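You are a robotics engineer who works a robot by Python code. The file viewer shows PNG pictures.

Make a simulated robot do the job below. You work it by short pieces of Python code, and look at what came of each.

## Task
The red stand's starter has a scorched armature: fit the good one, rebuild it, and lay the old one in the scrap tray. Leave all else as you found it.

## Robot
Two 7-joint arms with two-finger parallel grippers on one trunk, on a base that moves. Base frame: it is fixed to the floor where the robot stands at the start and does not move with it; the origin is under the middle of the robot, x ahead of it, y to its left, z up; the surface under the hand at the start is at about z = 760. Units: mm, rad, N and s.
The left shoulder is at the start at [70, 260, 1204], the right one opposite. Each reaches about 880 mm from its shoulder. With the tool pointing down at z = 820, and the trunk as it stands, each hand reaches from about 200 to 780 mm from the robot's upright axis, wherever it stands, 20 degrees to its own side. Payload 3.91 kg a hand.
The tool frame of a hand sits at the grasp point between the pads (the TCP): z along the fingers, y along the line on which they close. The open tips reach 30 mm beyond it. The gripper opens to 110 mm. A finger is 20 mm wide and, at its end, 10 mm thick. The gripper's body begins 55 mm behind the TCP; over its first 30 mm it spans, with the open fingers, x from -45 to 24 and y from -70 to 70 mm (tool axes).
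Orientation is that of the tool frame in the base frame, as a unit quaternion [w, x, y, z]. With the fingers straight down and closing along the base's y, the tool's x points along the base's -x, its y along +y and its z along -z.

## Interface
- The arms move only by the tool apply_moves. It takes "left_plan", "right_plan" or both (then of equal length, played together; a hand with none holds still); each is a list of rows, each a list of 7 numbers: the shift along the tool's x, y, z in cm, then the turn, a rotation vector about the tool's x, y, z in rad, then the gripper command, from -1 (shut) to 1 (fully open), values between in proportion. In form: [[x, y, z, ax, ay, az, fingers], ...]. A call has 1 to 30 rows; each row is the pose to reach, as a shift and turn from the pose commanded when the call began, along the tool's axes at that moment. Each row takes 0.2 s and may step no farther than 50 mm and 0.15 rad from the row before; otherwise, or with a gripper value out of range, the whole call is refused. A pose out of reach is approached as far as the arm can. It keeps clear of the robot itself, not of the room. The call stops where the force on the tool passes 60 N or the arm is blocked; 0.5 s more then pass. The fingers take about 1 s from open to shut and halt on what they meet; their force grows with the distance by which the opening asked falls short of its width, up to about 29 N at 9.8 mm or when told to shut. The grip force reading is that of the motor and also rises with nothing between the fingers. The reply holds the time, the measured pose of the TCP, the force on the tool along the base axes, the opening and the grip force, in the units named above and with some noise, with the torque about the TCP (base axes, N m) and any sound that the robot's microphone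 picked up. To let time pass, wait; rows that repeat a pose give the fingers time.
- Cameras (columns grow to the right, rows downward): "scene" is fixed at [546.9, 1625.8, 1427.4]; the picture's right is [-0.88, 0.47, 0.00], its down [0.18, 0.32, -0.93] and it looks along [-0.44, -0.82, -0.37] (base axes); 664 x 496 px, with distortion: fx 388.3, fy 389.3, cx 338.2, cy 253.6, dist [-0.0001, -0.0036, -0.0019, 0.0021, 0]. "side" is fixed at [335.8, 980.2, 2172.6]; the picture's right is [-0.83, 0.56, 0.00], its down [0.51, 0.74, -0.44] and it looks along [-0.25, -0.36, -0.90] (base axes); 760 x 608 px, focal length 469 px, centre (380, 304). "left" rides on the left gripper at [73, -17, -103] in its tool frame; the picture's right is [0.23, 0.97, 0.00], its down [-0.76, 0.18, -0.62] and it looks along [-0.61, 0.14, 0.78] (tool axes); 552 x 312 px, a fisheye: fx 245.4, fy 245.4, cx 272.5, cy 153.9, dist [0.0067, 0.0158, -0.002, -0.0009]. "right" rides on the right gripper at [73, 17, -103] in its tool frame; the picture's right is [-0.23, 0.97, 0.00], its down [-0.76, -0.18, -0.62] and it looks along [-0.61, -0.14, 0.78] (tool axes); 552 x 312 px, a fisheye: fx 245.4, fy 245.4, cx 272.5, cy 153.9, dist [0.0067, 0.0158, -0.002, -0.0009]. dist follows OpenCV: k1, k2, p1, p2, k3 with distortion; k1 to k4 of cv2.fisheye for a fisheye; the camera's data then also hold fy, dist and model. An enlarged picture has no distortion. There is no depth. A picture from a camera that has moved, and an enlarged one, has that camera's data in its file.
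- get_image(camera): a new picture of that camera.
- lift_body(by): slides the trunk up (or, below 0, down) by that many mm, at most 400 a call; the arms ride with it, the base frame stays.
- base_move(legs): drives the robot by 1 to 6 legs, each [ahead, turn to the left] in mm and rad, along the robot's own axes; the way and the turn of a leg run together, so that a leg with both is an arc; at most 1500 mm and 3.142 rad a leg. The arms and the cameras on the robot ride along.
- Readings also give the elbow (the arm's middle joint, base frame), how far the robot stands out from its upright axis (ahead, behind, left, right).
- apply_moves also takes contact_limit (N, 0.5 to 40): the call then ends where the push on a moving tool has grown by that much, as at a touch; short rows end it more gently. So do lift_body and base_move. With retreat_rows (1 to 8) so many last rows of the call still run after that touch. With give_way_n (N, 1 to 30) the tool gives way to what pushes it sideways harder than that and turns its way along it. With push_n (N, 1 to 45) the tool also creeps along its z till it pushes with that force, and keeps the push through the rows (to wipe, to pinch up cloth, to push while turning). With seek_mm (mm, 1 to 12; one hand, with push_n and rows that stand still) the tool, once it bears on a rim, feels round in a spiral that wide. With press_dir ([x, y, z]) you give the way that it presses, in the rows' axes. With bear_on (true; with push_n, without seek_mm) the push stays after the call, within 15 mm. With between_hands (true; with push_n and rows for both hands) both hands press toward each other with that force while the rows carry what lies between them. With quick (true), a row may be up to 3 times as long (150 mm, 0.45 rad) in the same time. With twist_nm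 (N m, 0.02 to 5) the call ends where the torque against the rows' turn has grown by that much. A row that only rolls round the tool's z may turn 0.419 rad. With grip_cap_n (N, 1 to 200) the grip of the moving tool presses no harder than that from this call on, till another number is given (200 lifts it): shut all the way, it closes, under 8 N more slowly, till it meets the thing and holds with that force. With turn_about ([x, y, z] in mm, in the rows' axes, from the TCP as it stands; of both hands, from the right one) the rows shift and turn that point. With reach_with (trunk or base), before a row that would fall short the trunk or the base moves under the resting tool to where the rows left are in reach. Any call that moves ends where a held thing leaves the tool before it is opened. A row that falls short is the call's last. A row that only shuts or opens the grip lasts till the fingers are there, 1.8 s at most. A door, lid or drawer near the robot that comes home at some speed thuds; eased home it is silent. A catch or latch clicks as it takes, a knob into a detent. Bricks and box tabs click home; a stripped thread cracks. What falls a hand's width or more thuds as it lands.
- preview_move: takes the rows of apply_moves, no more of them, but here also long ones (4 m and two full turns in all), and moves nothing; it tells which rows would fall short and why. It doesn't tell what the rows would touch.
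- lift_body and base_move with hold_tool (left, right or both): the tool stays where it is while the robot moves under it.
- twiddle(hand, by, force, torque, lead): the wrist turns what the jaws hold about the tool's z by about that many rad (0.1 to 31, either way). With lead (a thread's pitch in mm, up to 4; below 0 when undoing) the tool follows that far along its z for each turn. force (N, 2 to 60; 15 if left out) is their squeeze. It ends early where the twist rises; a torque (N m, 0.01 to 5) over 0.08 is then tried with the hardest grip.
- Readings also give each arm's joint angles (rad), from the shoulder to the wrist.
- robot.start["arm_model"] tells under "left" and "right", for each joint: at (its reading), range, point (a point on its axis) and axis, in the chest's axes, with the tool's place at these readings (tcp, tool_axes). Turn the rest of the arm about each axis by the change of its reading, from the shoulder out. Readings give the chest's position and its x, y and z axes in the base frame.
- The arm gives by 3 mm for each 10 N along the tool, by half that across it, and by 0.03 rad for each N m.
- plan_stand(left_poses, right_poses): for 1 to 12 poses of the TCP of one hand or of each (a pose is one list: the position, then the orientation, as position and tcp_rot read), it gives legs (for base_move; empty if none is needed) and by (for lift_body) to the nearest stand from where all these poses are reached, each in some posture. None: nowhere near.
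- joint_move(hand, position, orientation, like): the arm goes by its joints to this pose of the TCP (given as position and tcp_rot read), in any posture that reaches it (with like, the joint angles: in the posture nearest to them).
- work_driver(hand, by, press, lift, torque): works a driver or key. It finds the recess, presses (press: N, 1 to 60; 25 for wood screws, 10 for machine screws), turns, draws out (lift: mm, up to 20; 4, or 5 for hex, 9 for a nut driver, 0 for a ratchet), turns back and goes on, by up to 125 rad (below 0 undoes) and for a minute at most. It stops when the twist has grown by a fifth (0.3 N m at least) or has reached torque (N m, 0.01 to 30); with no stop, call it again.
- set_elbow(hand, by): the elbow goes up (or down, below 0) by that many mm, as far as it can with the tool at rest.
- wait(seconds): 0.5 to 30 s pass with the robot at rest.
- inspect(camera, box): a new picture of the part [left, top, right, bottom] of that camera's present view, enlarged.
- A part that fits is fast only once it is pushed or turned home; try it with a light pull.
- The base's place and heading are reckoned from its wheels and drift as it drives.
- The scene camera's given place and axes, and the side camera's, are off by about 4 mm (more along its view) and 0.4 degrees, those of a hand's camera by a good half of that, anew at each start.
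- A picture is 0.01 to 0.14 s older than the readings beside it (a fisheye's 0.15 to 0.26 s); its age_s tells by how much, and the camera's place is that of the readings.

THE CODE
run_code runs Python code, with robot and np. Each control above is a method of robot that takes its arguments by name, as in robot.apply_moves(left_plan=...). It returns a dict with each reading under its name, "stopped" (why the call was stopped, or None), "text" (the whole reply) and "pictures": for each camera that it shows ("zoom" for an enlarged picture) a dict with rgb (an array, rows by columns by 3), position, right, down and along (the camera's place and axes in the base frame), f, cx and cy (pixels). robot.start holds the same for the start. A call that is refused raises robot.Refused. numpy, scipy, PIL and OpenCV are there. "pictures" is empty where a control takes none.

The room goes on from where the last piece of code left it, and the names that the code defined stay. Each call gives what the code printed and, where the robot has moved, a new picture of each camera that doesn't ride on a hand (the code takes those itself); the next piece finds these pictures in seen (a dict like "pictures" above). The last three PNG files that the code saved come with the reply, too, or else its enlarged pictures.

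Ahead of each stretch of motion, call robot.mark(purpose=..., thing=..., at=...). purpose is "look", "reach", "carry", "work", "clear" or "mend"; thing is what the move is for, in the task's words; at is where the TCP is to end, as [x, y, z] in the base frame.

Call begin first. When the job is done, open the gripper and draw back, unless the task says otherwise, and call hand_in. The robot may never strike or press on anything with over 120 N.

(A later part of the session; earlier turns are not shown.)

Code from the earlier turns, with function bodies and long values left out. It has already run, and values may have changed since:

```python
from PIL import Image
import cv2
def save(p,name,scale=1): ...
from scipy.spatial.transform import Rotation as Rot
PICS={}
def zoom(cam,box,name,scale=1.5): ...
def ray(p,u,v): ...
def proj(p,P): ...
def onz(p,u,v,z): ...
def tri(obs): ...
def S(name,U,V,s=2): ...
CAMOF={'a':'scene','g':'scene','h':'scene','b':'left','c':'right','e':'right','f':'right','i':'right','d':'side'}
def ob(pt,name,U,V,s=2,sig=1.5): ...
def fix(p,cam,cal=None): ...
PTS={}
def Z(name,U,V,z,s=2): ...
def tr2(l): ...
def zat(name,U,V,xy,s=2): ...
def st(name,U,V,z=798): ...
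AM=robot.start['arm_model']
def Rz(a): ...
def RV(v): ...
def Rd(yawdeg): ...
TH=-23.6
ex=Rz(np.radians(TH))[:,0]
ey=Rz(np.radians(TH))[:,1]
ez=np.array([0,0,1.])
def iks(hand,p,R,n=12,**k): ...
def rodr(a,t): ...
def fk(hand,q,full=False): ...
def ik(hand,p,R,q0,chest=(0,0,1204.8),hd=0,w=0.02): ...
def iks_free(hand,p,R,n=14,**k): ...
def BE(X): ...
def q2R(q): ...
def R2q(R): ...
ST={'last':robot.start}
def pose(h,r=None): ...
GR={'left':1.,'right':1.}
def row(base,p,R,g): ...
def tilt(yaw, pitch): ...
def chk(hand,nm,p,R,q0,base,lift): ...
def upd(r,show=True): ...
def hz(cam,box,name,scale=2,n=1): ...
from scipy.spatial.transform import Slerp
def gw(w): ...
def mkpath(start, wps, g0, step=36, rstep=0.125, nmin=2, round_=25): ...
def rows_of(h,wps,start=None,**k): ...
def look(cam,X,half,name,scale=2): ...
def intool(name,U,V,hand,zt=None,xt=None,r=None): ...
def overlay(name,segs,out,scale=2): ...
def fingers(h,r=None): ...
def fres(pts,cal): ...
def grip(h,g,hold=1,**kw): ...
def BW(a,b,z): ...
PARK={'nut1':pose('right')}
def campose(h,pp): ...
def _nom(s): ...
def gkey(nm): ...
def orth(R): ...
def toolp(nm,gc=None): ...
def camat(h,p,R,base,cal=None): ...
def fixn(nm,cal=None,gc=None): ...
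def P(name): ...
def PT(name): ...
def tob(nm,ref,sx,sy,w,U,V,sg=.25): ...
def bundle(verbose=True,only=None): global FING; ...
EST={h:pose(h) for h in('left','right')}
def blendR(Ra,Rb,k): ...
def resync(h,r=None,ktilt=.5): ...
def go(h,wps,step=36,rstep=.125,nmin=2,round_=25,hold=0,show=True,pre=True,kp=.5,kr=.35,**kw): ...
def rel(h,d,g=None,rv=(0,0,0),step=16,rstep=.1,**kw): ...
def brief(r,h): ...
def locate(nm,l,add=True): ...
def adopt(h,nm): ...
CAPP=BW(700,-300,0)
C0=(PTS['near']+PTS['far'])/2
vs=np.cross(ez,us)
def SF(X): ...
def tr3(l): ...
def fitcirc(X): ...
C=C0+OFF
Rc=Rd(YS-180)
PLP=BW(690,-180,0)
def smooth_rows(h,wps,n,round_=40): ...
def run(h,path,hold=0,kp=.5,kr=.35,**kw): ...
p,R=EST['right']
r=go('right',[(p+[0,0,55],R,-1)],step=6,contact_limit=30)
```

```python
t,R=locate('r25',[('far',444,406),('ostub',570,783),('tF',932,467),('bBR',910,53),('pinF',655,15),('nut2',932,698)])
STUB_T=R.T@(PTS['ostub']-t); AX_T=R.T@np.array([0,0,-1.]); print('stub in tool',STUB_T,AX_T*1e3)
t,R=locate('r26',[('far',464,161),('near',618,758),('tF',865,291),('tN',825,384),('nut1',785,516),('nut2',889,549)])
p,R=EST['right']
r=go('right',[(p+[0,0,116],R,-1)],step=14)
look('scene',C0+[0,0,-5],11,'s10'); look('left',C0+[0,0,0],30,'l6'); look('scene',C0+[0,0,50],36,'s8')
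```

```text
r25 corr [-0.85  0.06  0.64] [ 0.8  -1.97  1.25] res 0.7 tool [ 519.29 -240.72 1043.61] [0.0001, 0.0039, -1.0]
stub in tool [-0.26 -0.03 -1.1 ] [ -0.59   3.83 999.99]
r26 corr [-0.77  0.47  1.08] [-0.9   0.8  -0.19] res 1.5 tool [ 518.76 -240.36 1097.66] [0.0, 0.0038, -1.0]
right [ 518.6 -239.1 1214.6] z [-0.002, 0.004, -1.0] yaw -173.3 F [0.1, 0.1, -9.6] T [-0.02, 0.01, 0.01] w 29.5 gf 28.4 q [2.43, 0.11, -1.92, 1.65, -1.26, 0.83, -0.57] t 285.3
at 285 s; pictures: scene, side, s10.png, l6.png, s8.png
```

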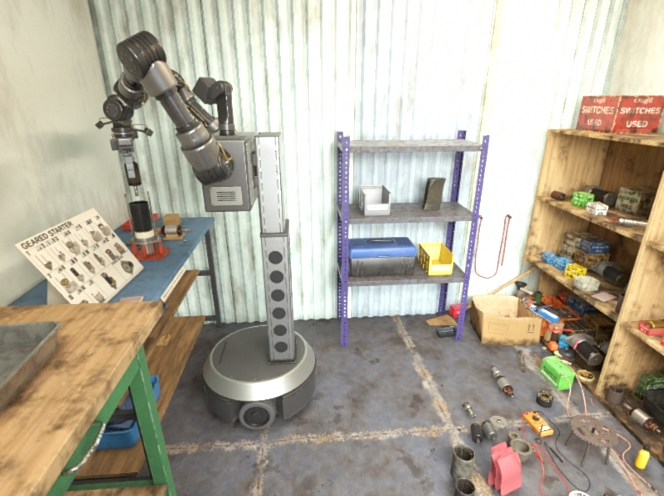

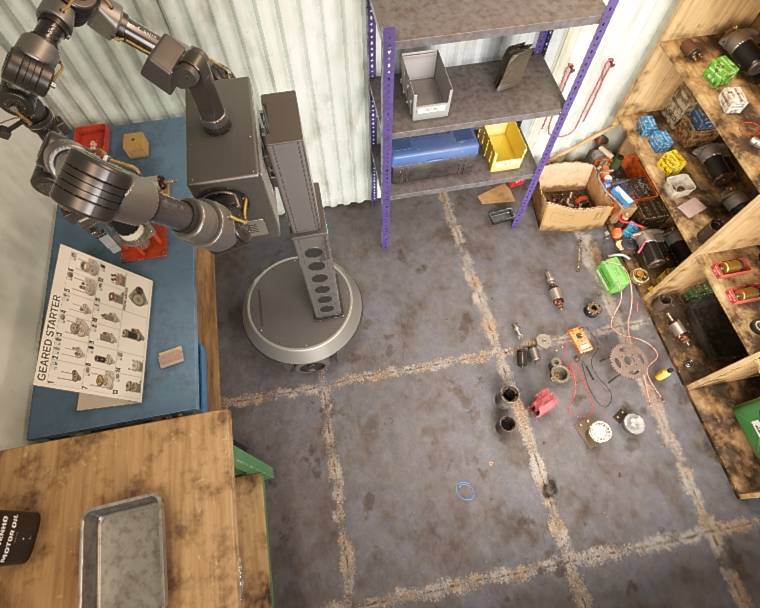

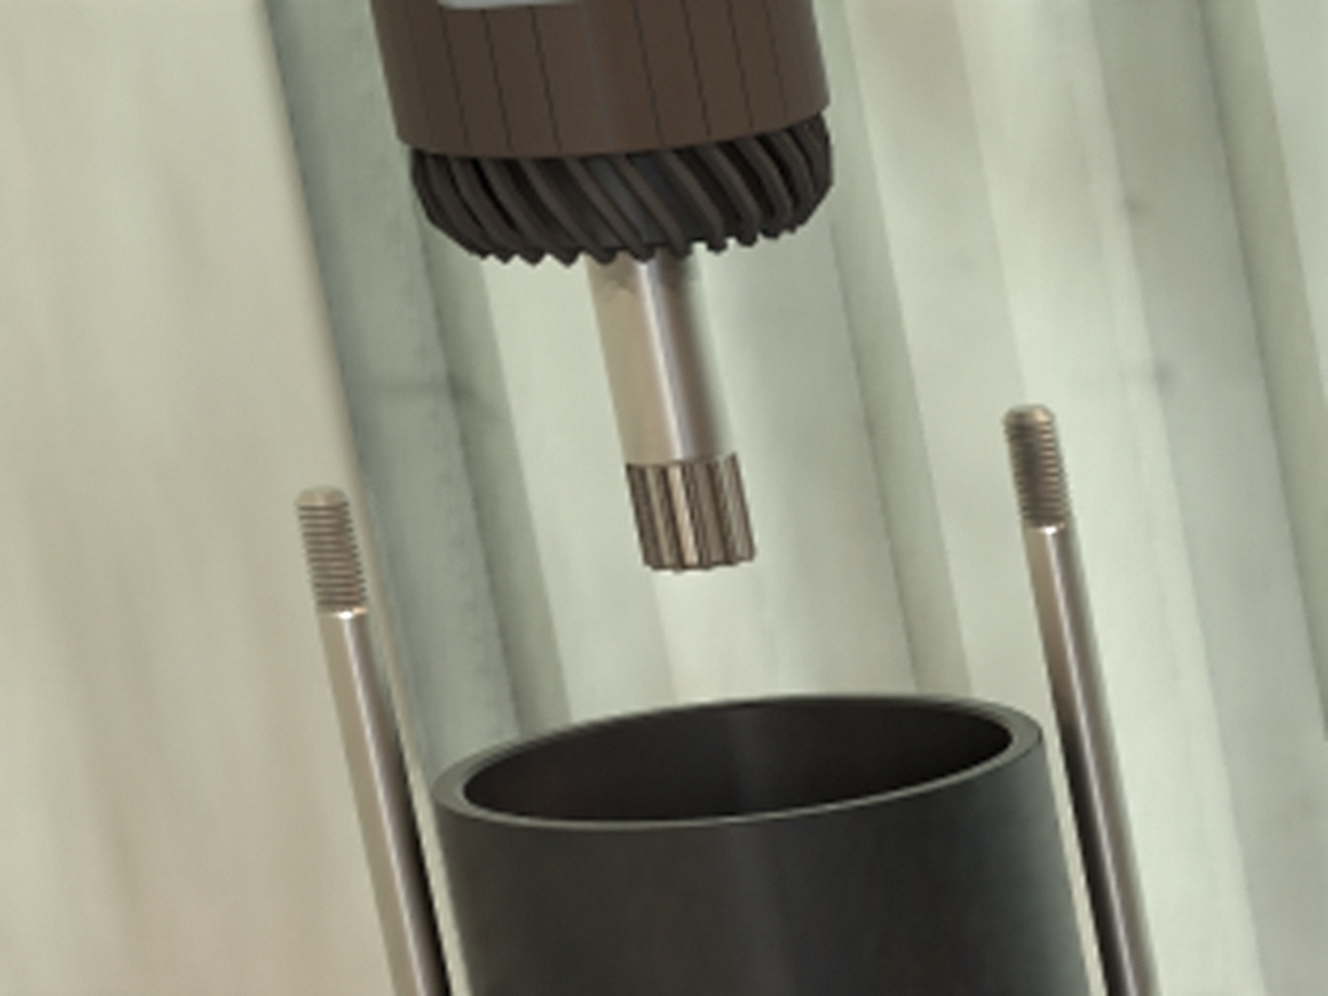

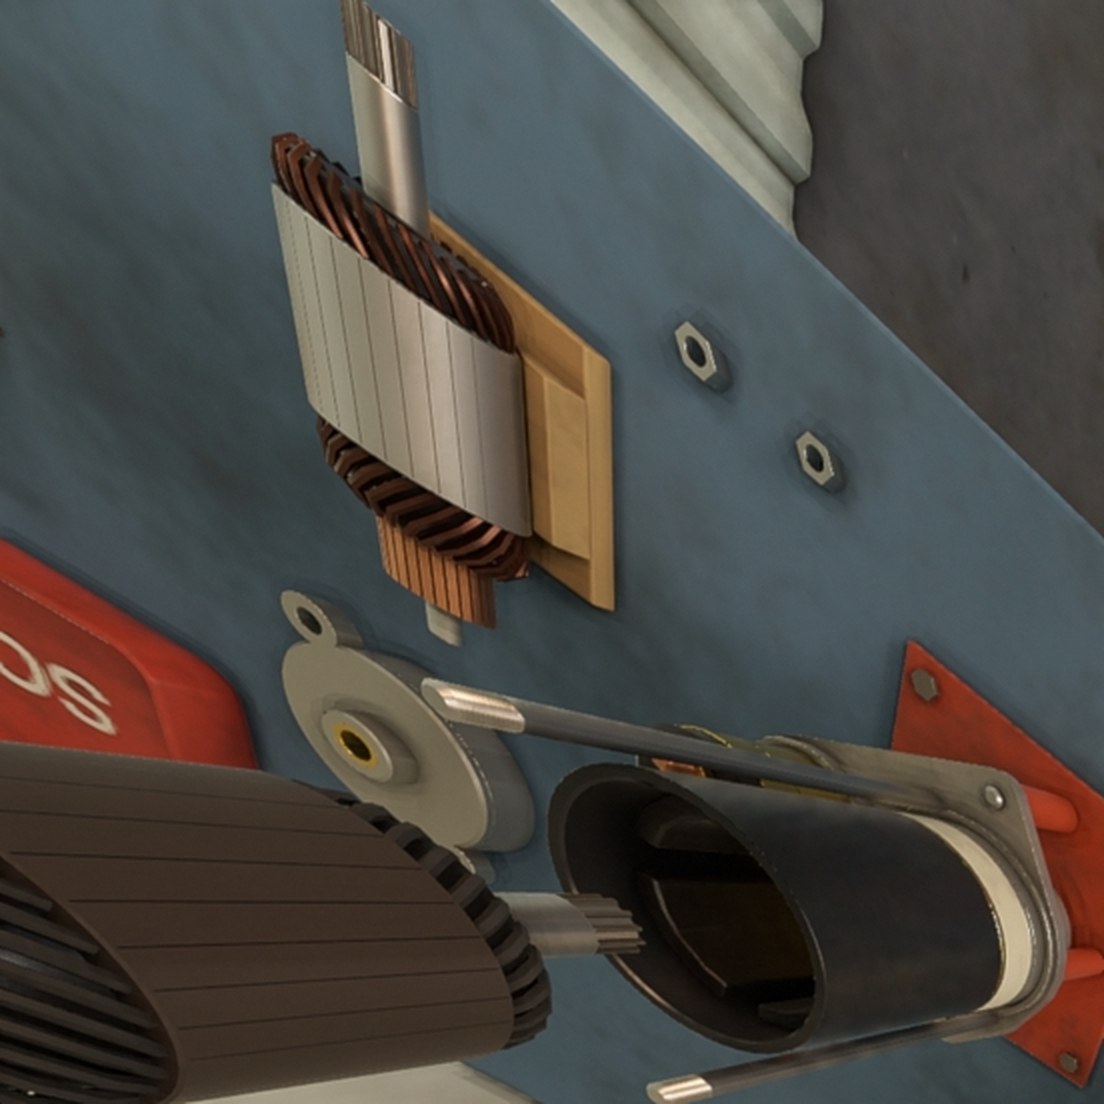

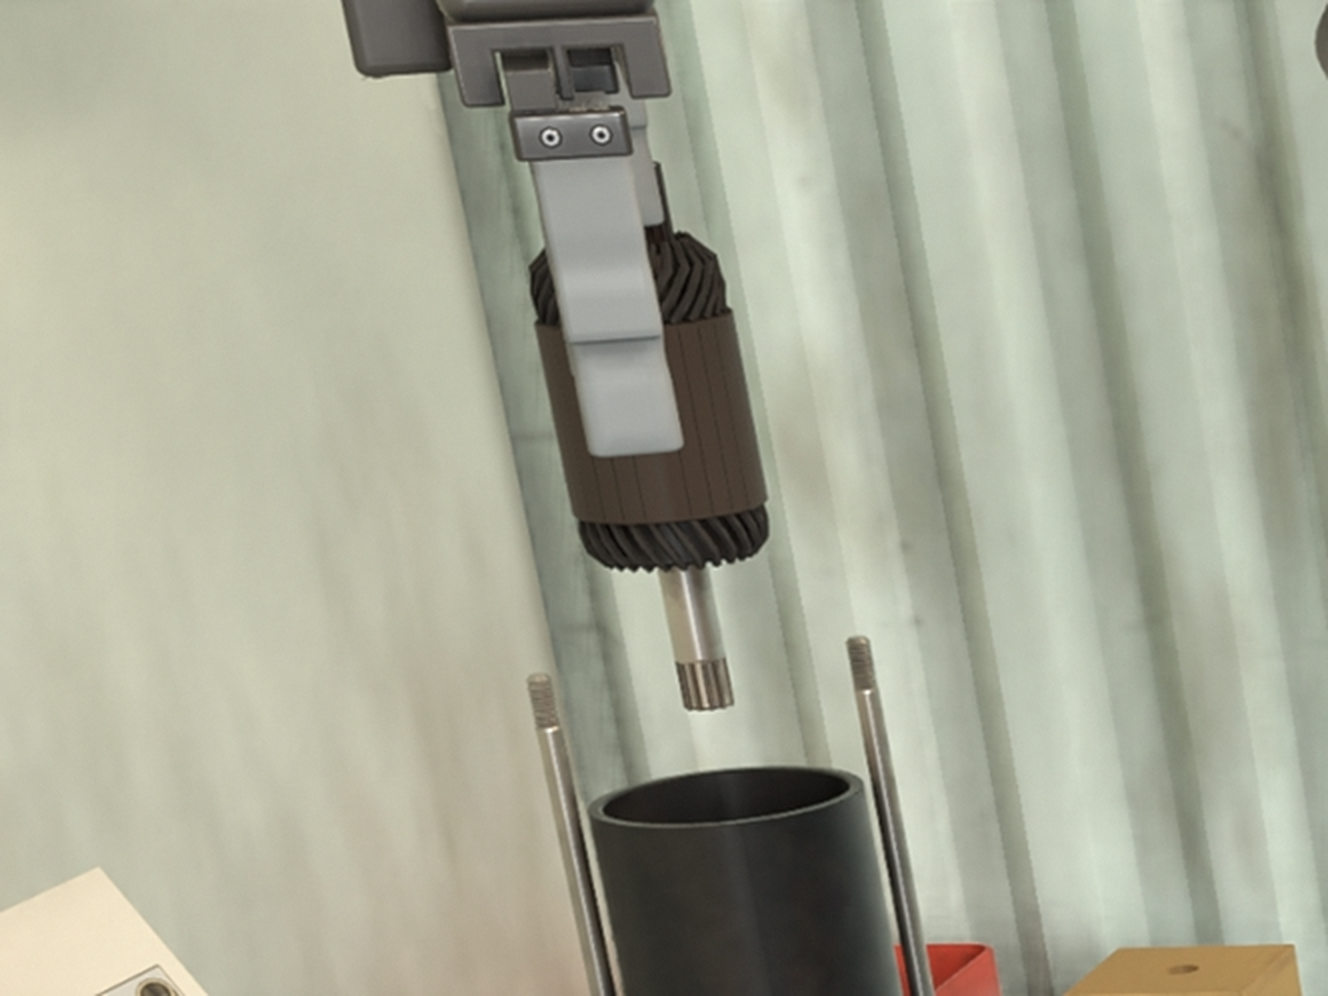

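```python
PICS['s11']=PICS['s8']; CAMOF['s11']='scene'
look('right',C0+[0,-10,-20],70,'r27')
look('side',PTS['hole'],20,'d2'); look('scene',PTS['hole'],10,'s12')
X=np.array([Z('e',*uv,PTS['hole'][2]) for uv in[(268,352),(307,362),(284,334),(292,380)]]); print(np.linalg.norm(X[0]-X[1]),np.linalg.norm(X[2]-X[3]))
print('pinion scene',zat('s10',645,567,C0),zat('s10',757,556,C0),'shaft',zat('s10',600,330,C0),zat('s10',712,320,C0))
print(tr2([('s10',701,560),('l6',628,928)]))
```

```text
13.667590038331685 14.412676431249947
pinion scene (np.float64(1035.9), 7.2) (np.float64(1036.0), -7.0) shaft (np.float64(1069.4), 7.0) (np.float64(1069.4), -7.0)
(array([ 518.85, -234.52, 1037.33]), [0.23, 0.23])
at 285 s; pictures: r27.png, d2.png, s12.png
```

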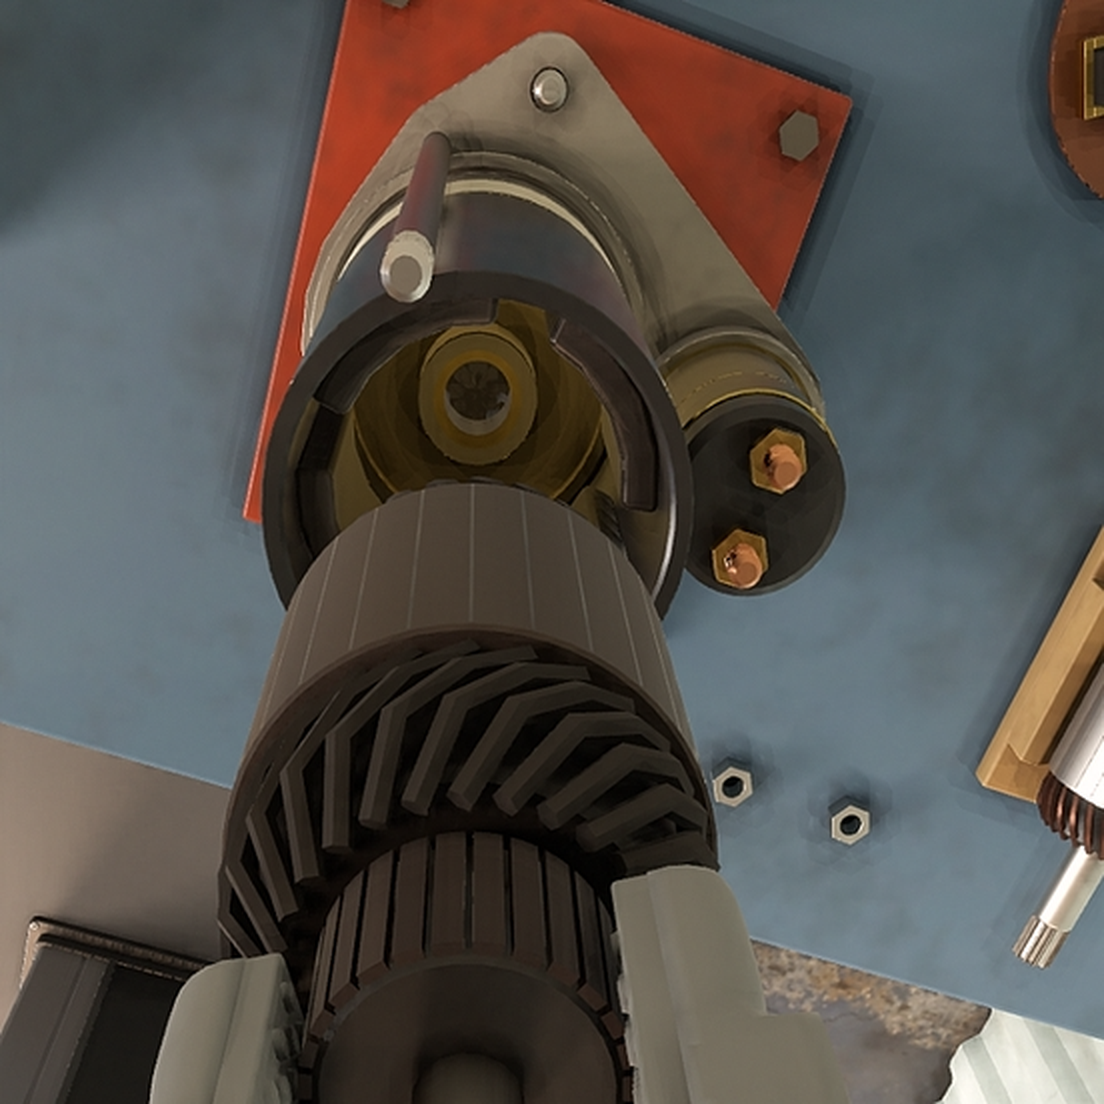

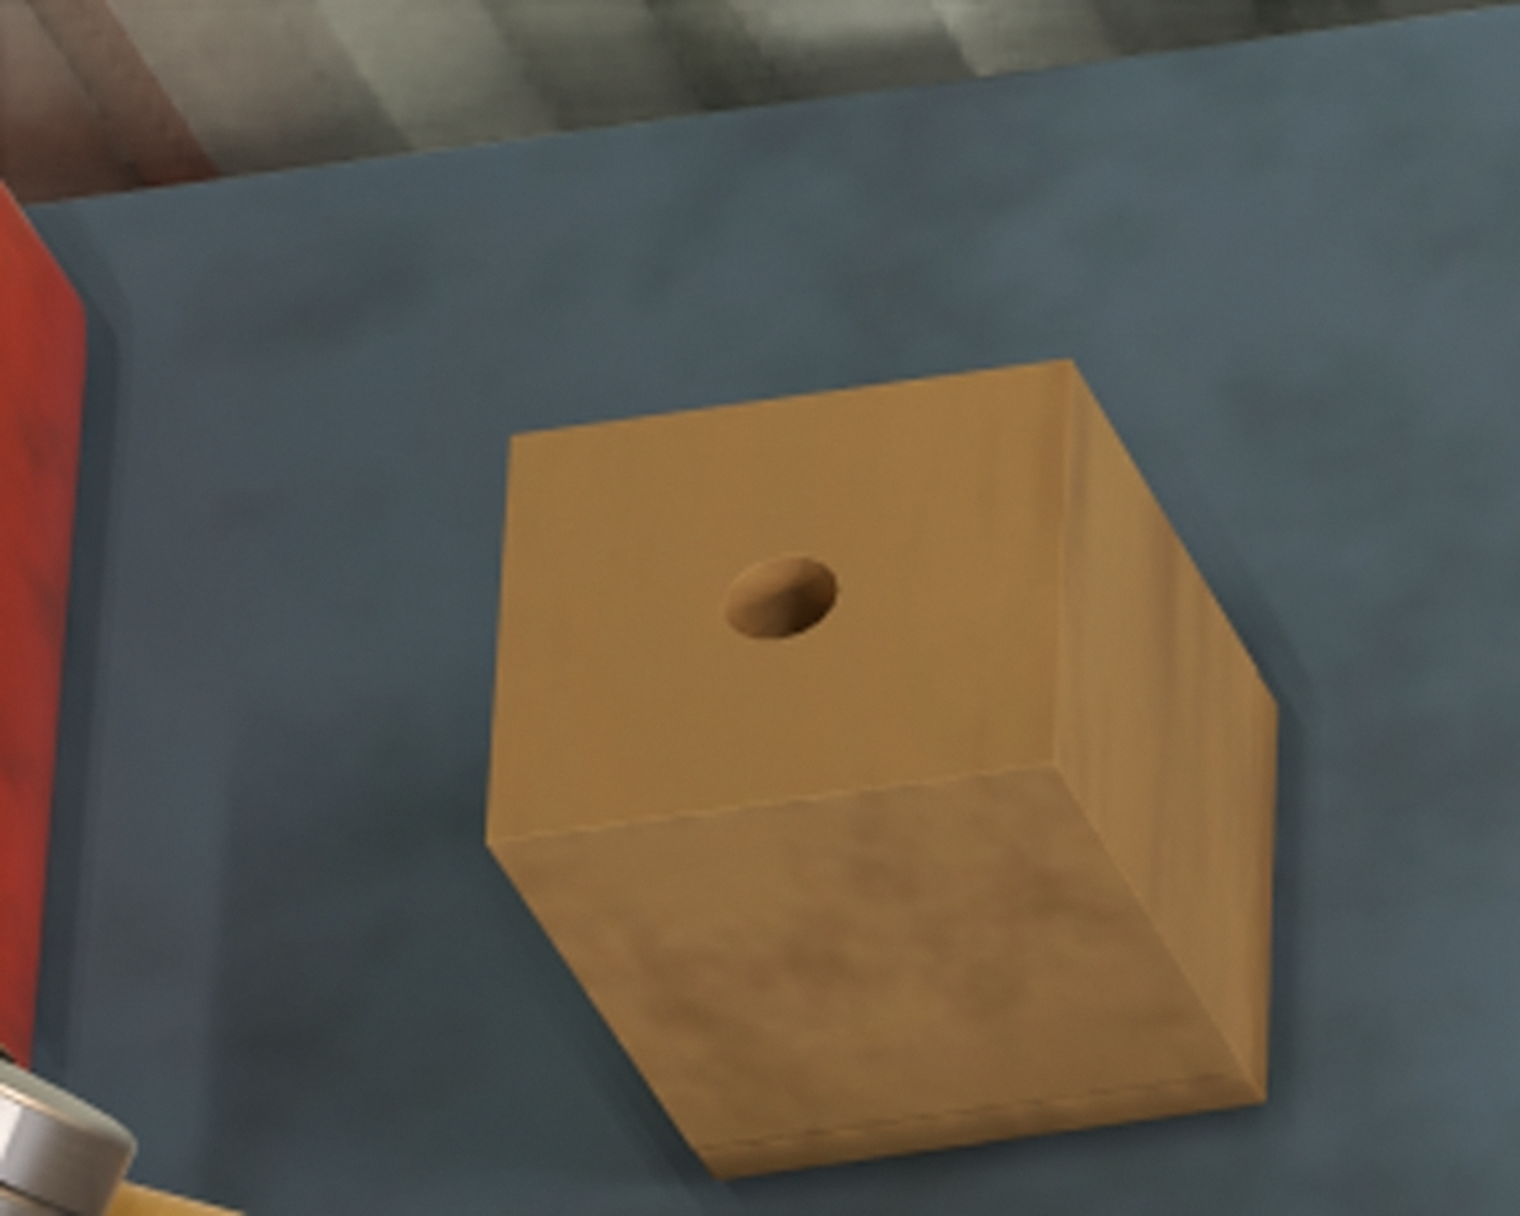

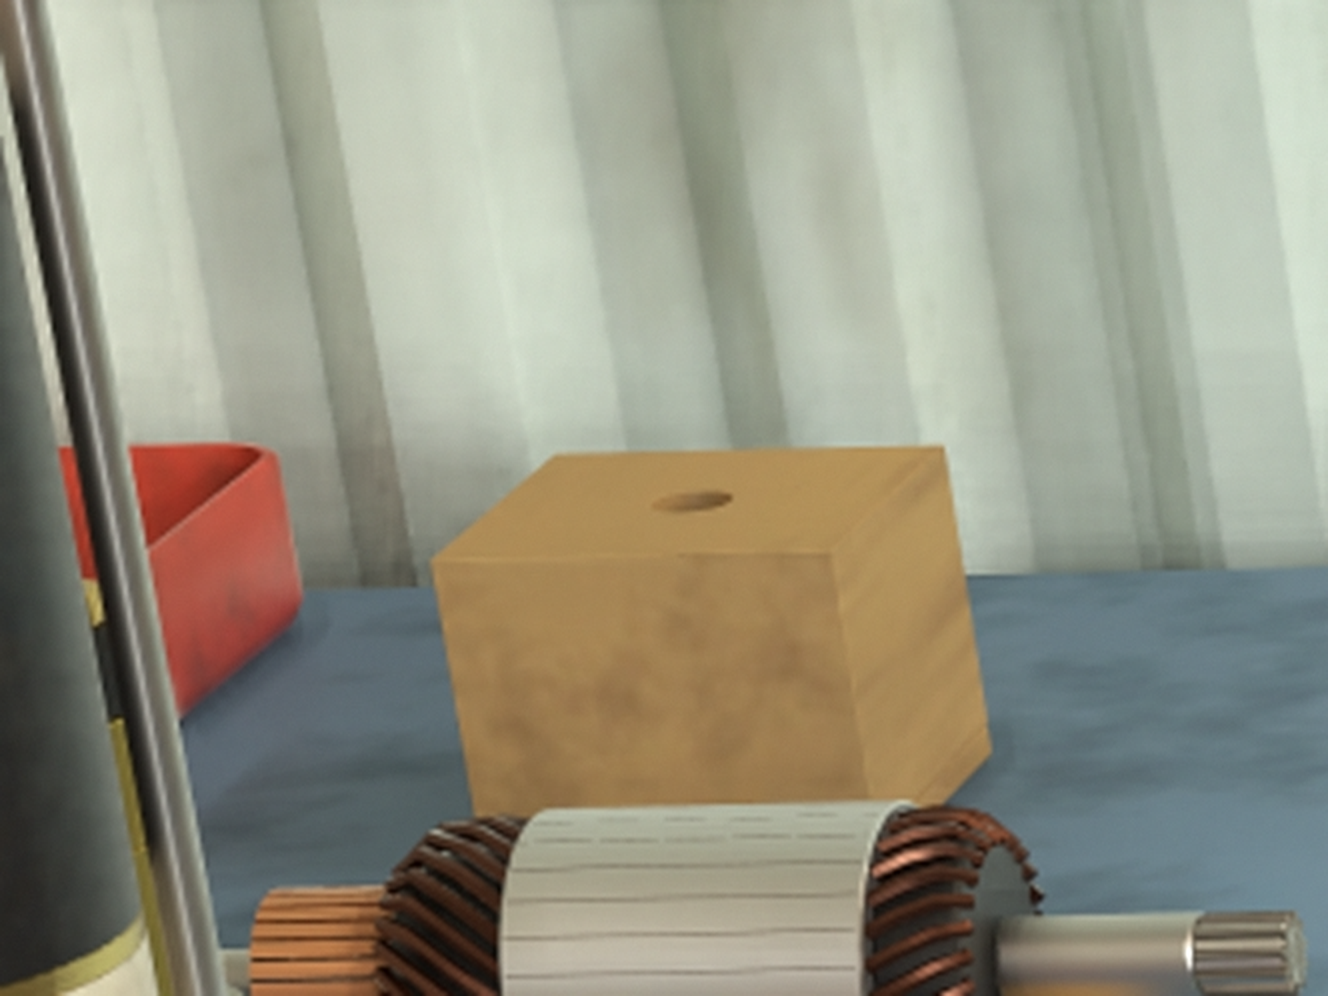

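```python
for a_ in [('hole','d2',781,598),('blkFL','d2',1055,764),('blkFR','d2',1072,359),('blkBR','d2',512,436),('blkBL','d2',486,842)]: ob(*a_)
t,R=locate('r27',[('far',406,272),('tF',786,470),('tN',746,573),('nut1',733,787),('nut2',850,825),('pinF',549,90),('bBR',799,135)])
bundle(only=['near','far','hole','blkFL','blkFR','blkBL','blkBR','nut1','nut2'])
def rect(name,c,z,half,res=20,out=None,ax_=None):
    a1,a2=(ex,ey) if ax_ is None else ax_
    n=int(2*half*res); g=(np.arange(n)+.5)/res-half; A,B_=np.meshgrid(g,-g); X=np.array([c[0],c[1],z])+A.reshape(-1,1)*a1+B_.reshape(-1,1)*a2
    uv=proj(P(name),X).astype(np.float32).reshape(n,n,2); im=cv2.remap(PICS[name]['rgb'],uv[...,0],uv[...,1],cv2.INTER_CUBIC)
    if out: Image.fromarray(im).save(out)
    return im
H=PTS['hole']
look('right',H,22,'r28')
ims=[rect(n,H,H[2],12,res=25).copy() for n in('d2','e','r28')]
for im in ims:
    for rr,col in((7,(0,255,0)),):
        for a in np.arange(0,360,15): cv2.circle(im,(int(300+rr*25*np.cos(np.radians(a))),int(300+rr*25*np.sin(np.radians(a)))),2,col,-1)
Image.fromarray(np.hstack(ims)).save('hole.png')
```

```text
r27 corr [-0.74 -0.06 -0.37] [ 0.53 -3.09  0.11] res 1.8 tool [ 518.96 -239.99 1215.27] [0.0017, 0.0045, -1.0]
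scene [ 1.03  0.51 11.55] [ 0.03  0.2  -0.01] sd [2.83 3.01 3.92] [0.09 0.08 0.08]
side [-0.88  1.15 -2.18] [-0.09  0.01  0.03] sd [2.57 2.18 3.37] [0.07 0.08 0.09]
left [-0.73  0.29  3.76] [-0.09 -0.    0.26] sd [0.97 0.84 0.88] [0.1  0.12 0.13]
right [ 0.23  1.35 -5.42] [-0.08 -0.18 -0.16] sd [0.18 0.38 0.59] [0.05 0.07 0.08]
drift [ 1.8  -0.11  0.2 ] [-0.01  0.01  0.06] sd [0.77 1.04 0.43] [0.05 0.05 0.12]
blkBL [ 409.99 -656.47  820.94] [0.98 1.08 1.35]
blkBR [ 382.29 -720.33  820.95] [1.13 1.21 1.4 ]
blkFL [ 345.94 -628.44  821.03] [0.96 1.05 1.34]
blkFR [ 318.29 -692.6   821.04] [1.11 1.19 1.39]
far [ 563.89 -235.26 1051.57] [0.22 0.2  0.62]
hole [ 364.14 -674.57  821.  ] [1.05 1.11 1.36]
near [ 474.31 -245.77 1051.73] [0.19 0.19 0.6 ]
nut1 [ 365.44 -312.62  770.06] [0.52 0.46 1.43]
nut2 [ 346.45 -354.68  770.62] [0.66 0.67 1.48]
fing [ 9.25  0.94 30.04] tob 1.2 rms 0.7369079730889649 [('boss', 'b', [2.8, 0.7]), ('boss', 'c', [-3.2, -0.7]), ('crFL', 'b', [-3.5, -2.6])]
at 285 s; pictures: r28.png, hole.png
```

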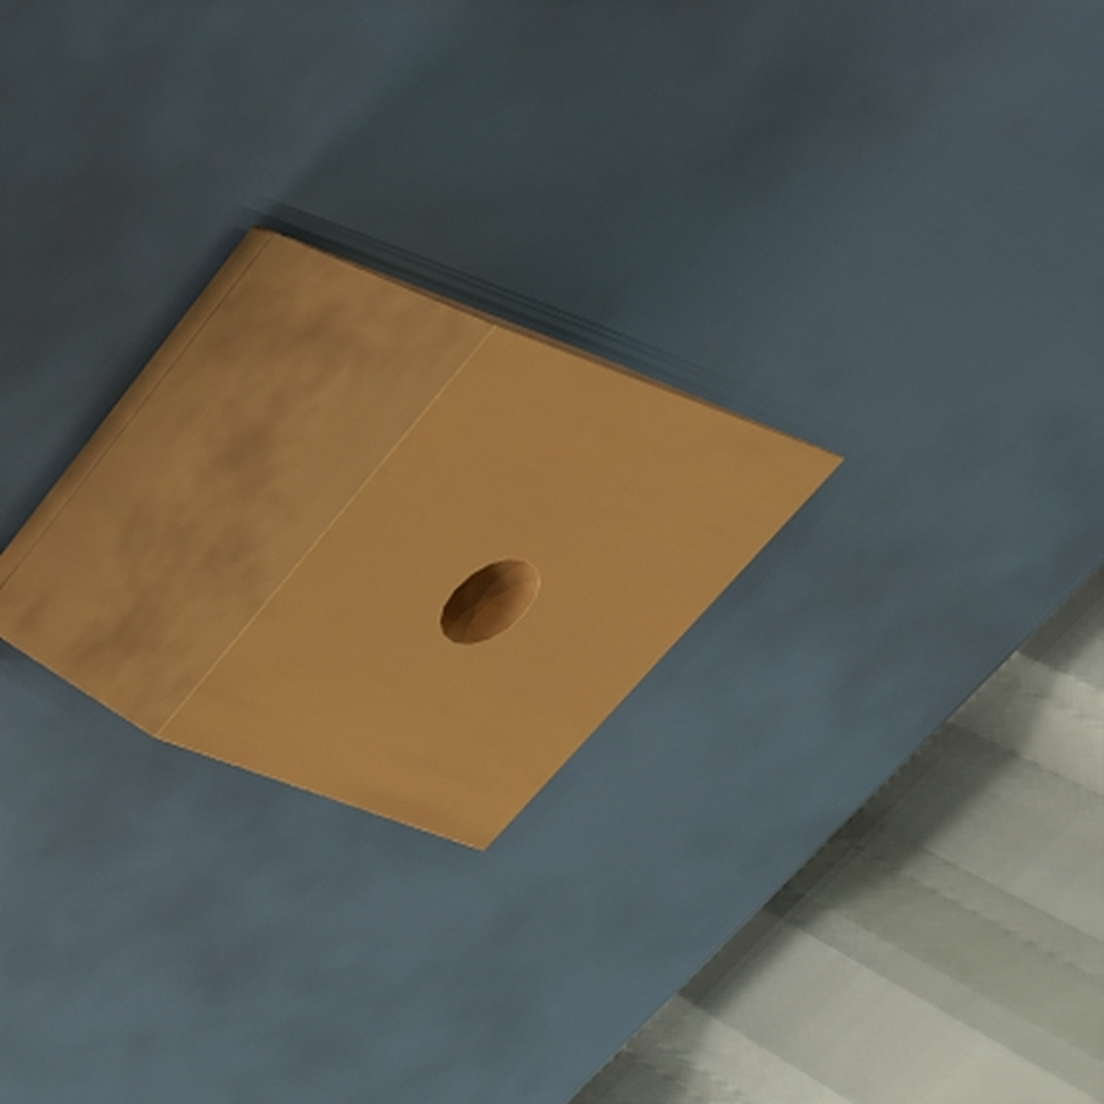

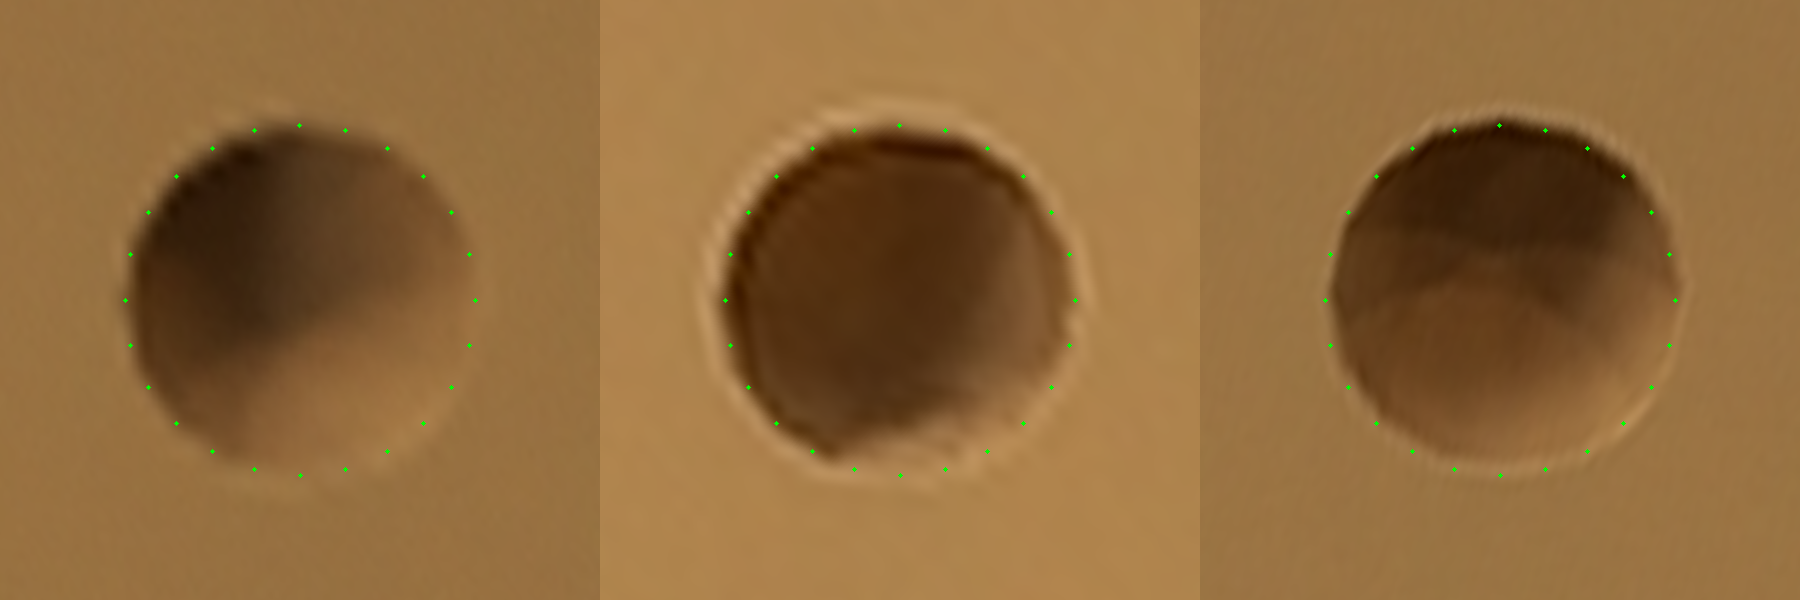

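```python
CH=np.array([111.5,-0.4,1204.4]); HD=-23.5
def sim(h,path,q=None,every=2,w=.02):
    q=np.array(ST['last'][h+'_joint angles']) if q is None else q; rg=np.array(AM[h]['range'])
    for i,(p,R,g) in enumerate(path):
        q,ep,er,el=ik(h,p,R,q,chest=CH,hd=HD,w=w); m=np.minimum(q-rg[:,0],rg[:,1]-q)
        if i%every==0 or i==len(path)-1:
            pts=fk(h,q,True)[2]; wr=Rz(np.radians(HD))@pts[5]+CH
            print(i,BE(p).round(),q,'e%.1f m%.2f j%d'%(ep,m.min(),m.argmin()+1),'elb',BE(el).round(),'wr',BE(wr).round())
    return q
ZB=759.3
def laypose(phi,tip):   # phi: armature and hand from upright, pinion's rim 1 mm over the bench at tip
    f=np.radians(phi); d=np.sin(f)*ex-np.cos(f)*ez
    return tip+[0,0,ZB+1+7*np.sin(f)]-178.4*d, tilt(TH+180,-phi)
TIP=BW(668,-365,0)
path=[(BW(575,-120,1200),Rd(175),-1),(BW(600,-300,1100),tilt(TH+180,-10),-1)]+[laypose(f,TIP)+(-1,) for f in(20,30,40,50,60,65)]
q=sim('right',path,every=1)
print(robot.preview_move(right_plan=[row(EST['right'],*w) for w in path])['text'])
print('core',BE(PTS['pinion']),BE(PTS['stub']))
```

```text
0 [ 575. -120. 1200.] [ 2.5   0.33 -2.11  1.84 -1.15  0.79 -0.46] e0.1 m0.31 j5 elb [ 405. -311. 1489.] wr [ 575. -120. 1390.]
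1 [ 600. -300. 1100.] [ 2.37  0.79 -2.21  2.01 -1.24  0.31 -0.43] e0.1 m0.23 j5 elb [ 385. -467. 1394.] wr [ 567. -300. 1287.]
2 [ 607. -365.  930.] [ 1.77  1.1  -1.94  2.03 -1.14 -0.28 -0.69] e0.1 m0.32 j5 elb [ 369. -539. 1233.] wr [ 542. -365. 1109.]
3 [ 579. -365.  918.] [ 1.54  1.25 -1.74  2.21 -1.07 -0.54 -0.73] e0.1 m0.30 j4 elb [ 323. -564. 1195.] wr [ 484. -365. 1083.]
4 [ 553. -365.  901.] [ 0.96  1.37 -1.29  2.32 -0.82 -0.79 -0.99] e0.1 m0.19 j4 elb [ 264. -580. 1152.] wr [ 431. -365. 1047.]
5 [ 531. -365.  880.] [ 0.16  1.42 -0.87  2.35  0.03 -0.89 -1.69] e0.1 m0.17 j4 elb [ 206. -586. 1128.] wr [ 386. -365. 1002.]
6 [ 514. -365.  856.] [-0.07  1.3  -0.97  2.3   0.74 -0.72 -2.28] e0.1 m0.21 j4 elb [ 182. -573. 1078.] wr [ 349. -365.  950.]
7 [ 506. -365.  842.] [-0.19  1.22 -0.91  2.24  0.85 -0.58 -2.41] e0.1 m0.27 j4 elb [ 163. -562. 1050.] wr [ 334. -365.  922.]
every row is in reach
core [ 443.88 -257.16  800.63] [ 622.14 -257.27  802.79]
at 285 s; pictures: scene, side
```

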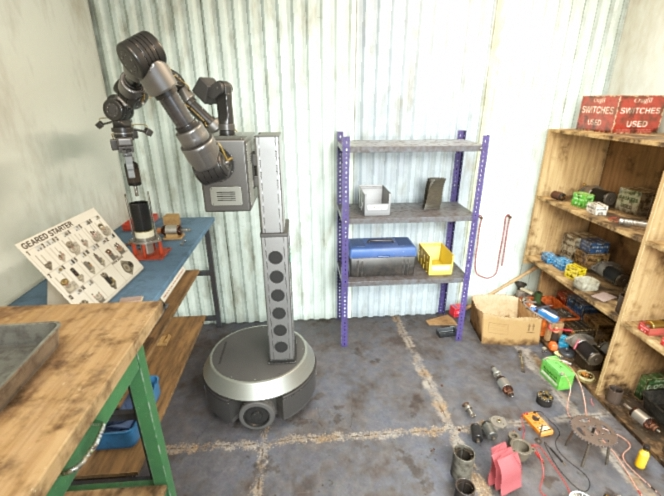

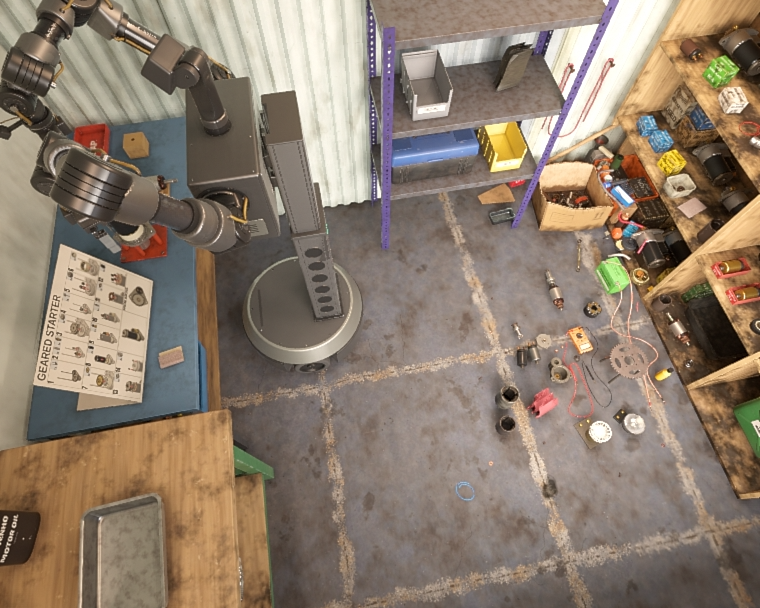

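```python
def slippose(al,phi,corehi):  # armature al degrees from flat resting on the core's far edge, hand phi from upright
    a=np.radians(al); d=np.cos(a)*ex-np.sin(a)*ez; n=np.sin(a)*ex+np.cos(a)*ez
    com=corehi+[0,0,ZB]+27*n-(156-61)*d     # middle of the pads' hold on the commutator
    R=tilt(TH+180,-phi); return com-R@np.array([0,0,22.4]),R
for lift in (120,200):
    CH=np.array([111.5,-0.4,1204.4+lift]); print('lift',lift)
    path=[(BW(575,-120,1200),Rd(175),-1),(BW(600,-300,1100),tilt(TH+180,-10),-1)]+[laypose(f,TIP)+(-1,) for f in(20,30,40,50,60,65)]+[slippose(0,65,TIP-61*ex)+(-1,)]
    q=sim('right',path,every=1)
    print('cradle'); core=BW(535,-257,818)
    q=sim('right',[(BW(480,-350,900),tilt(TH+180,-40),1),(BW(535,-257,930),Rd(TH+180),1),(core,Rd(TH+180),1)],q=q,every=1)
    for nm,p_ in (('cap',CAPP+[0,0,818]),('plate',PLP+[0,0,797])): sim('right',[(p_,Rc,1)],q=q)
```

```text
lift 120
0 [ 575. -120. 1200.] [ 2.24  0.38 -2.07  1.99 -1.11  0.47 -0.32] e0.0 m0.36 j5 elb [ 466. -328. 1537.] wr [ 575. -120. 1390.]
1 [ 600. -300. 1100.] [ 2.03  0.85 -2.12  2.05 -1.19  0.01 -0.42] e0.0 m0.28 j5 elb [ 422. -483. 1428.] wr [ 567. -300. 1287.]
2 [ 607. -365.  930.] [ 1.24  1.08 -1.63  1.86 -0.98 -0.47 -0.93] e0.0 m0.48 j5 elb [ 367. -534. 1256.] wr [ 542. -365. 1109.]
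3 [ 579. -365.  918.] [ 0.8   1.19 -1.25  2.   -0.79 -0.71 -1.14] e0.0 m0.51 j4 elb [ 301. -555. 1213.] wr [ 484. -365. 1083.]
4 [ 553. -365.  901.] [ 0.32  1.22 -0.98  2.07 -0.26 -0.81 -1.57] e0.0 m0.44 j4 elb [ 238. -563. 1185.] wr [ 431. -365. 1047.]
5 [ 531. -365.  880.] [ 0.26  1.21 -1.27  2.04  0.46 -0.73 -2.  ] e0.0 m0.47 j4 elb [ 223. -560. 1172.] wr [ 386. -365. 1002.]
6 [ 514. -365.  856.] [ 0.08  1.1  -1.27  1.93  0.82 -0.52 -2.23] e0.0 m0.59 j4 elb [ 198. -540. 1129.] wr [ 349. -365.  951.]
7 [ 506. -365.  842.] [-0.04  1.03 -1.17  1.84  0.89 -0.38 -2.29] e0.0 m0.58 j5 elb [ 177. -525. 1105.] wr [ 334. -365.  922.]
8 [ 492. -365.  796.] [-0.06  0.94 -1.19  1.68  0.9  -0.29 -2.25] e0.0 m0.56 j5 elb [ 170. -505. 1079.] wr [ 320. -365.  876.]
cradle
0 [ 480. -350.  900.] [ 0.13  1.3  -1.09  2.24  0.16 -0.9  -1.82] e0.1 m0.27 j4 elb [ 205. -572. 1199.] wr [ 358. -350. 1046.]
1 [ 535. -257.  930.] [ 1.53  0.76 -2.03  1.99 -1.13 -0.22 -0.38] e0.0 m0.34 j5 elb [ 466. -455. 1299.] wr [ 535. -257. 1120.]
2 [ 535. -257.  818.] [ 1.17  0.73 -1.85  1.72 -1.06 -0.37 -0.63] e0.0 m0.41 j5 elb [ 448. -444. 1198.] wr [ 535. -257. 1008.]
0 [ 700. -300.  818.] [ 1.23  0.46 -1.83  0.86 -1.06  0.02 -1.65] e0.0 m0.41 j5 elb [ 502. -356. 1198.] wr [ 700. -300. 1008.]
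0 [ 690. -180.  797.] [ 1.19  0.27 -1.82  0.87 -1.07 -0.07 -1.47] e0.0 m0.40 j5 elb [ 516. -286. 1178.] wr [ 690. -180.  987.]
lift 200
0 [ 575. -120. 1200.] [ 2.05  0.38 -2.07  2.02 -1.1   0.27 -0.3 ] e0.0 m0.36 j5 elb [ 501. -329. 1558.] wr [ 575. -120. 1390.]
1 [ 600. -300. 1100.] [ 1.77  0.87 -2.04  1.99 -1.15 -0.16 -0.49] e0.0 m0.32 j5 elb [ 437. -486. 1442.] wr [ 567. -300. 1287.]
2 [ 607. -365.  930.] [ 0.9   1.01 -1.39  1.68 -0.85 -0.54 -1.16] e0.0 m0.62 j5 elb [ 354. -520. 1268.] wr [ 542. -365. 1109.]
3 [ 579. -365.  918.] [ 0.48  1.07 -1.06  1.81 -0.55 -0.71 -1.45] e0.0 m0.70 j4 elb [ 282. -535. 1231.] wr [ 484. -365. 1083.]
4 [ 553. -365.  901.] [ 0.35  1.11 -1.22  1.85  0.03 -0.71 -1.75] e0.0 m0.66 j4 elb [ 250. -542. 1227.] wr [ 431. -365. 1047.]
5 [ 531. -365.  880.] [ 0.26  1.07 -1.38  1.78  0.54 -0.59 -2.  ] e0.0 m0.73 j4 elb [ 233. -532. 1204.] wr [ 386. -365. 1002.]
6 [ 514. -365.  856.] [ 0.11  0.95 -1.35  1.62  0.82 -0.39 -2.13] e0.0 m0.64 j5 elb [ 206. -506. 1163.] wr [ 349. -365.  951.]
7 [ 506. -365.  842.] [ 0.01  0.87 -1.25  1.51  0.88 -0.25 -2.17] e0.0 m0.58 j5 elb [ 187. -487. 1139.] wr [ 334. -365.  922.]
8 [ 492. -365.  796.] [-0.01  0.77 -1.24  1.3   0.89 -0.14 -2.11] e0.0 m0.58 j5 elb [ 180. -457. 1112.] wr [ 320. -365.  876.]
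cradle
0 [ 480. -350.  900.] [ 0.19  1.16 -1.29  2.    0.35 -0.77 -1.93] e0.0 m0.51 j4 elb [ 215. -550. 1231.] wr [ 358. -350. 1046.]
1 [ 535. -257.  930.] [ 1.27  0.74 -1.91  1.81 -1.08 -0.34 -0.55] e0.0 m0.39 j5 elb [ 456. -449. 1307.] wr [ 535. -257. 1120.]
2 [ 535. -257.  818.] [ 0.91  0.66 -1.66  1.45 -0.98 -0.44 -0.9 ] e0.0 m0.48 j5 elb [ 422. -424. 1208.] wr [ 535. -257. 1008.]
0 [ 700. -300.  818.] [ 1.09  0.23 -2.12  0.39 -0.84  0.34 -1.67] e0.5 m0.35 j4 elb [ 497. -274. 1216.] wr [ 699. -300. 1008.]
0 [ 690. -180.  797.] [ 1.05  0.03 -2.15  0.37 -0.84  0.28 -1.5 ] e0.7 m0.34 j4 elb [ 493. -202. 1202.] wr [ 689. -180.  987.]
at 285 s; pictures: none, as the robot has not moved
```

```python
robot.mark(purpose='carry',thing='the scorched armature',at=list(slippose(0,65,TIP-61*ex)[0]))
r=robot.lift_body(by=150,hold_tool='both'); ST['last']=r; brief(r,'right'); brief(r,'left'); resync('right'); EST['left']=pose('left')
CH=np.array(r['chest position']); print(CH)
p,R=EST['right']
p20,R20=laypose(20,TIP)
r=run('right',smooth_rows('right',[(p-70*vs+[0,0,3],R,-1),(BW(605,-290,1120),tilt(TH+180,-6),-1),(p20+[0,0,70],tilt(TH+180,-16),-1),(p20+[0,0,6],R20,-1)],22,round_=30))
print('elbow',BE(np.array(r['right_elbow'])))
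look('side',TIP+[-40,0,820],45,'d3'); look('scene',TIP+[-40,0,840],30,'s8'); look('right',TIP+[0,0,800],130,'r29')
```

```text
right [ 520.1 -238.7 1213.8] z [-0.002, 0.002, -1.0] yaw -173.3 F [-0.1, -0.4, -9.7] T [0.02, -0.01, 0.01] w 29.5 gf 28.7 q [2.16, 0.13, -1.97, 1.86, -1.09, 0.47, -0.36] t 288.2
left [ 528.3   26.4 1200.4] z [0.0, -0.002, -1.0] yaw 0.1 F [0.7, -0.5, 0.1] T [0.0, 0.0, 0.0] w 110.0 gf 0.1 q [2.49, 0.31, -2.41, 2.41, -0.66, 0.29, -2.44] t 288.2
[ 113.1   -1.1 1352.6]
right [ 410.7 -579.6  937.4] z [0.309, -0.133, -0.942] yaw 156.3 F [-0.8, 0.1, -9.2] T [0.07, 0.19, 0.01] w 29.5 gf 28.7 q [1.54, 1.0, -2.18, 1.84, -0.7, -0.42, -0.85] t 293.5
elbow [ 401.23 -518.97 1326.5 ]
at 294 s; pictures: scene, side, d3.png, s8.png, r29.png
```

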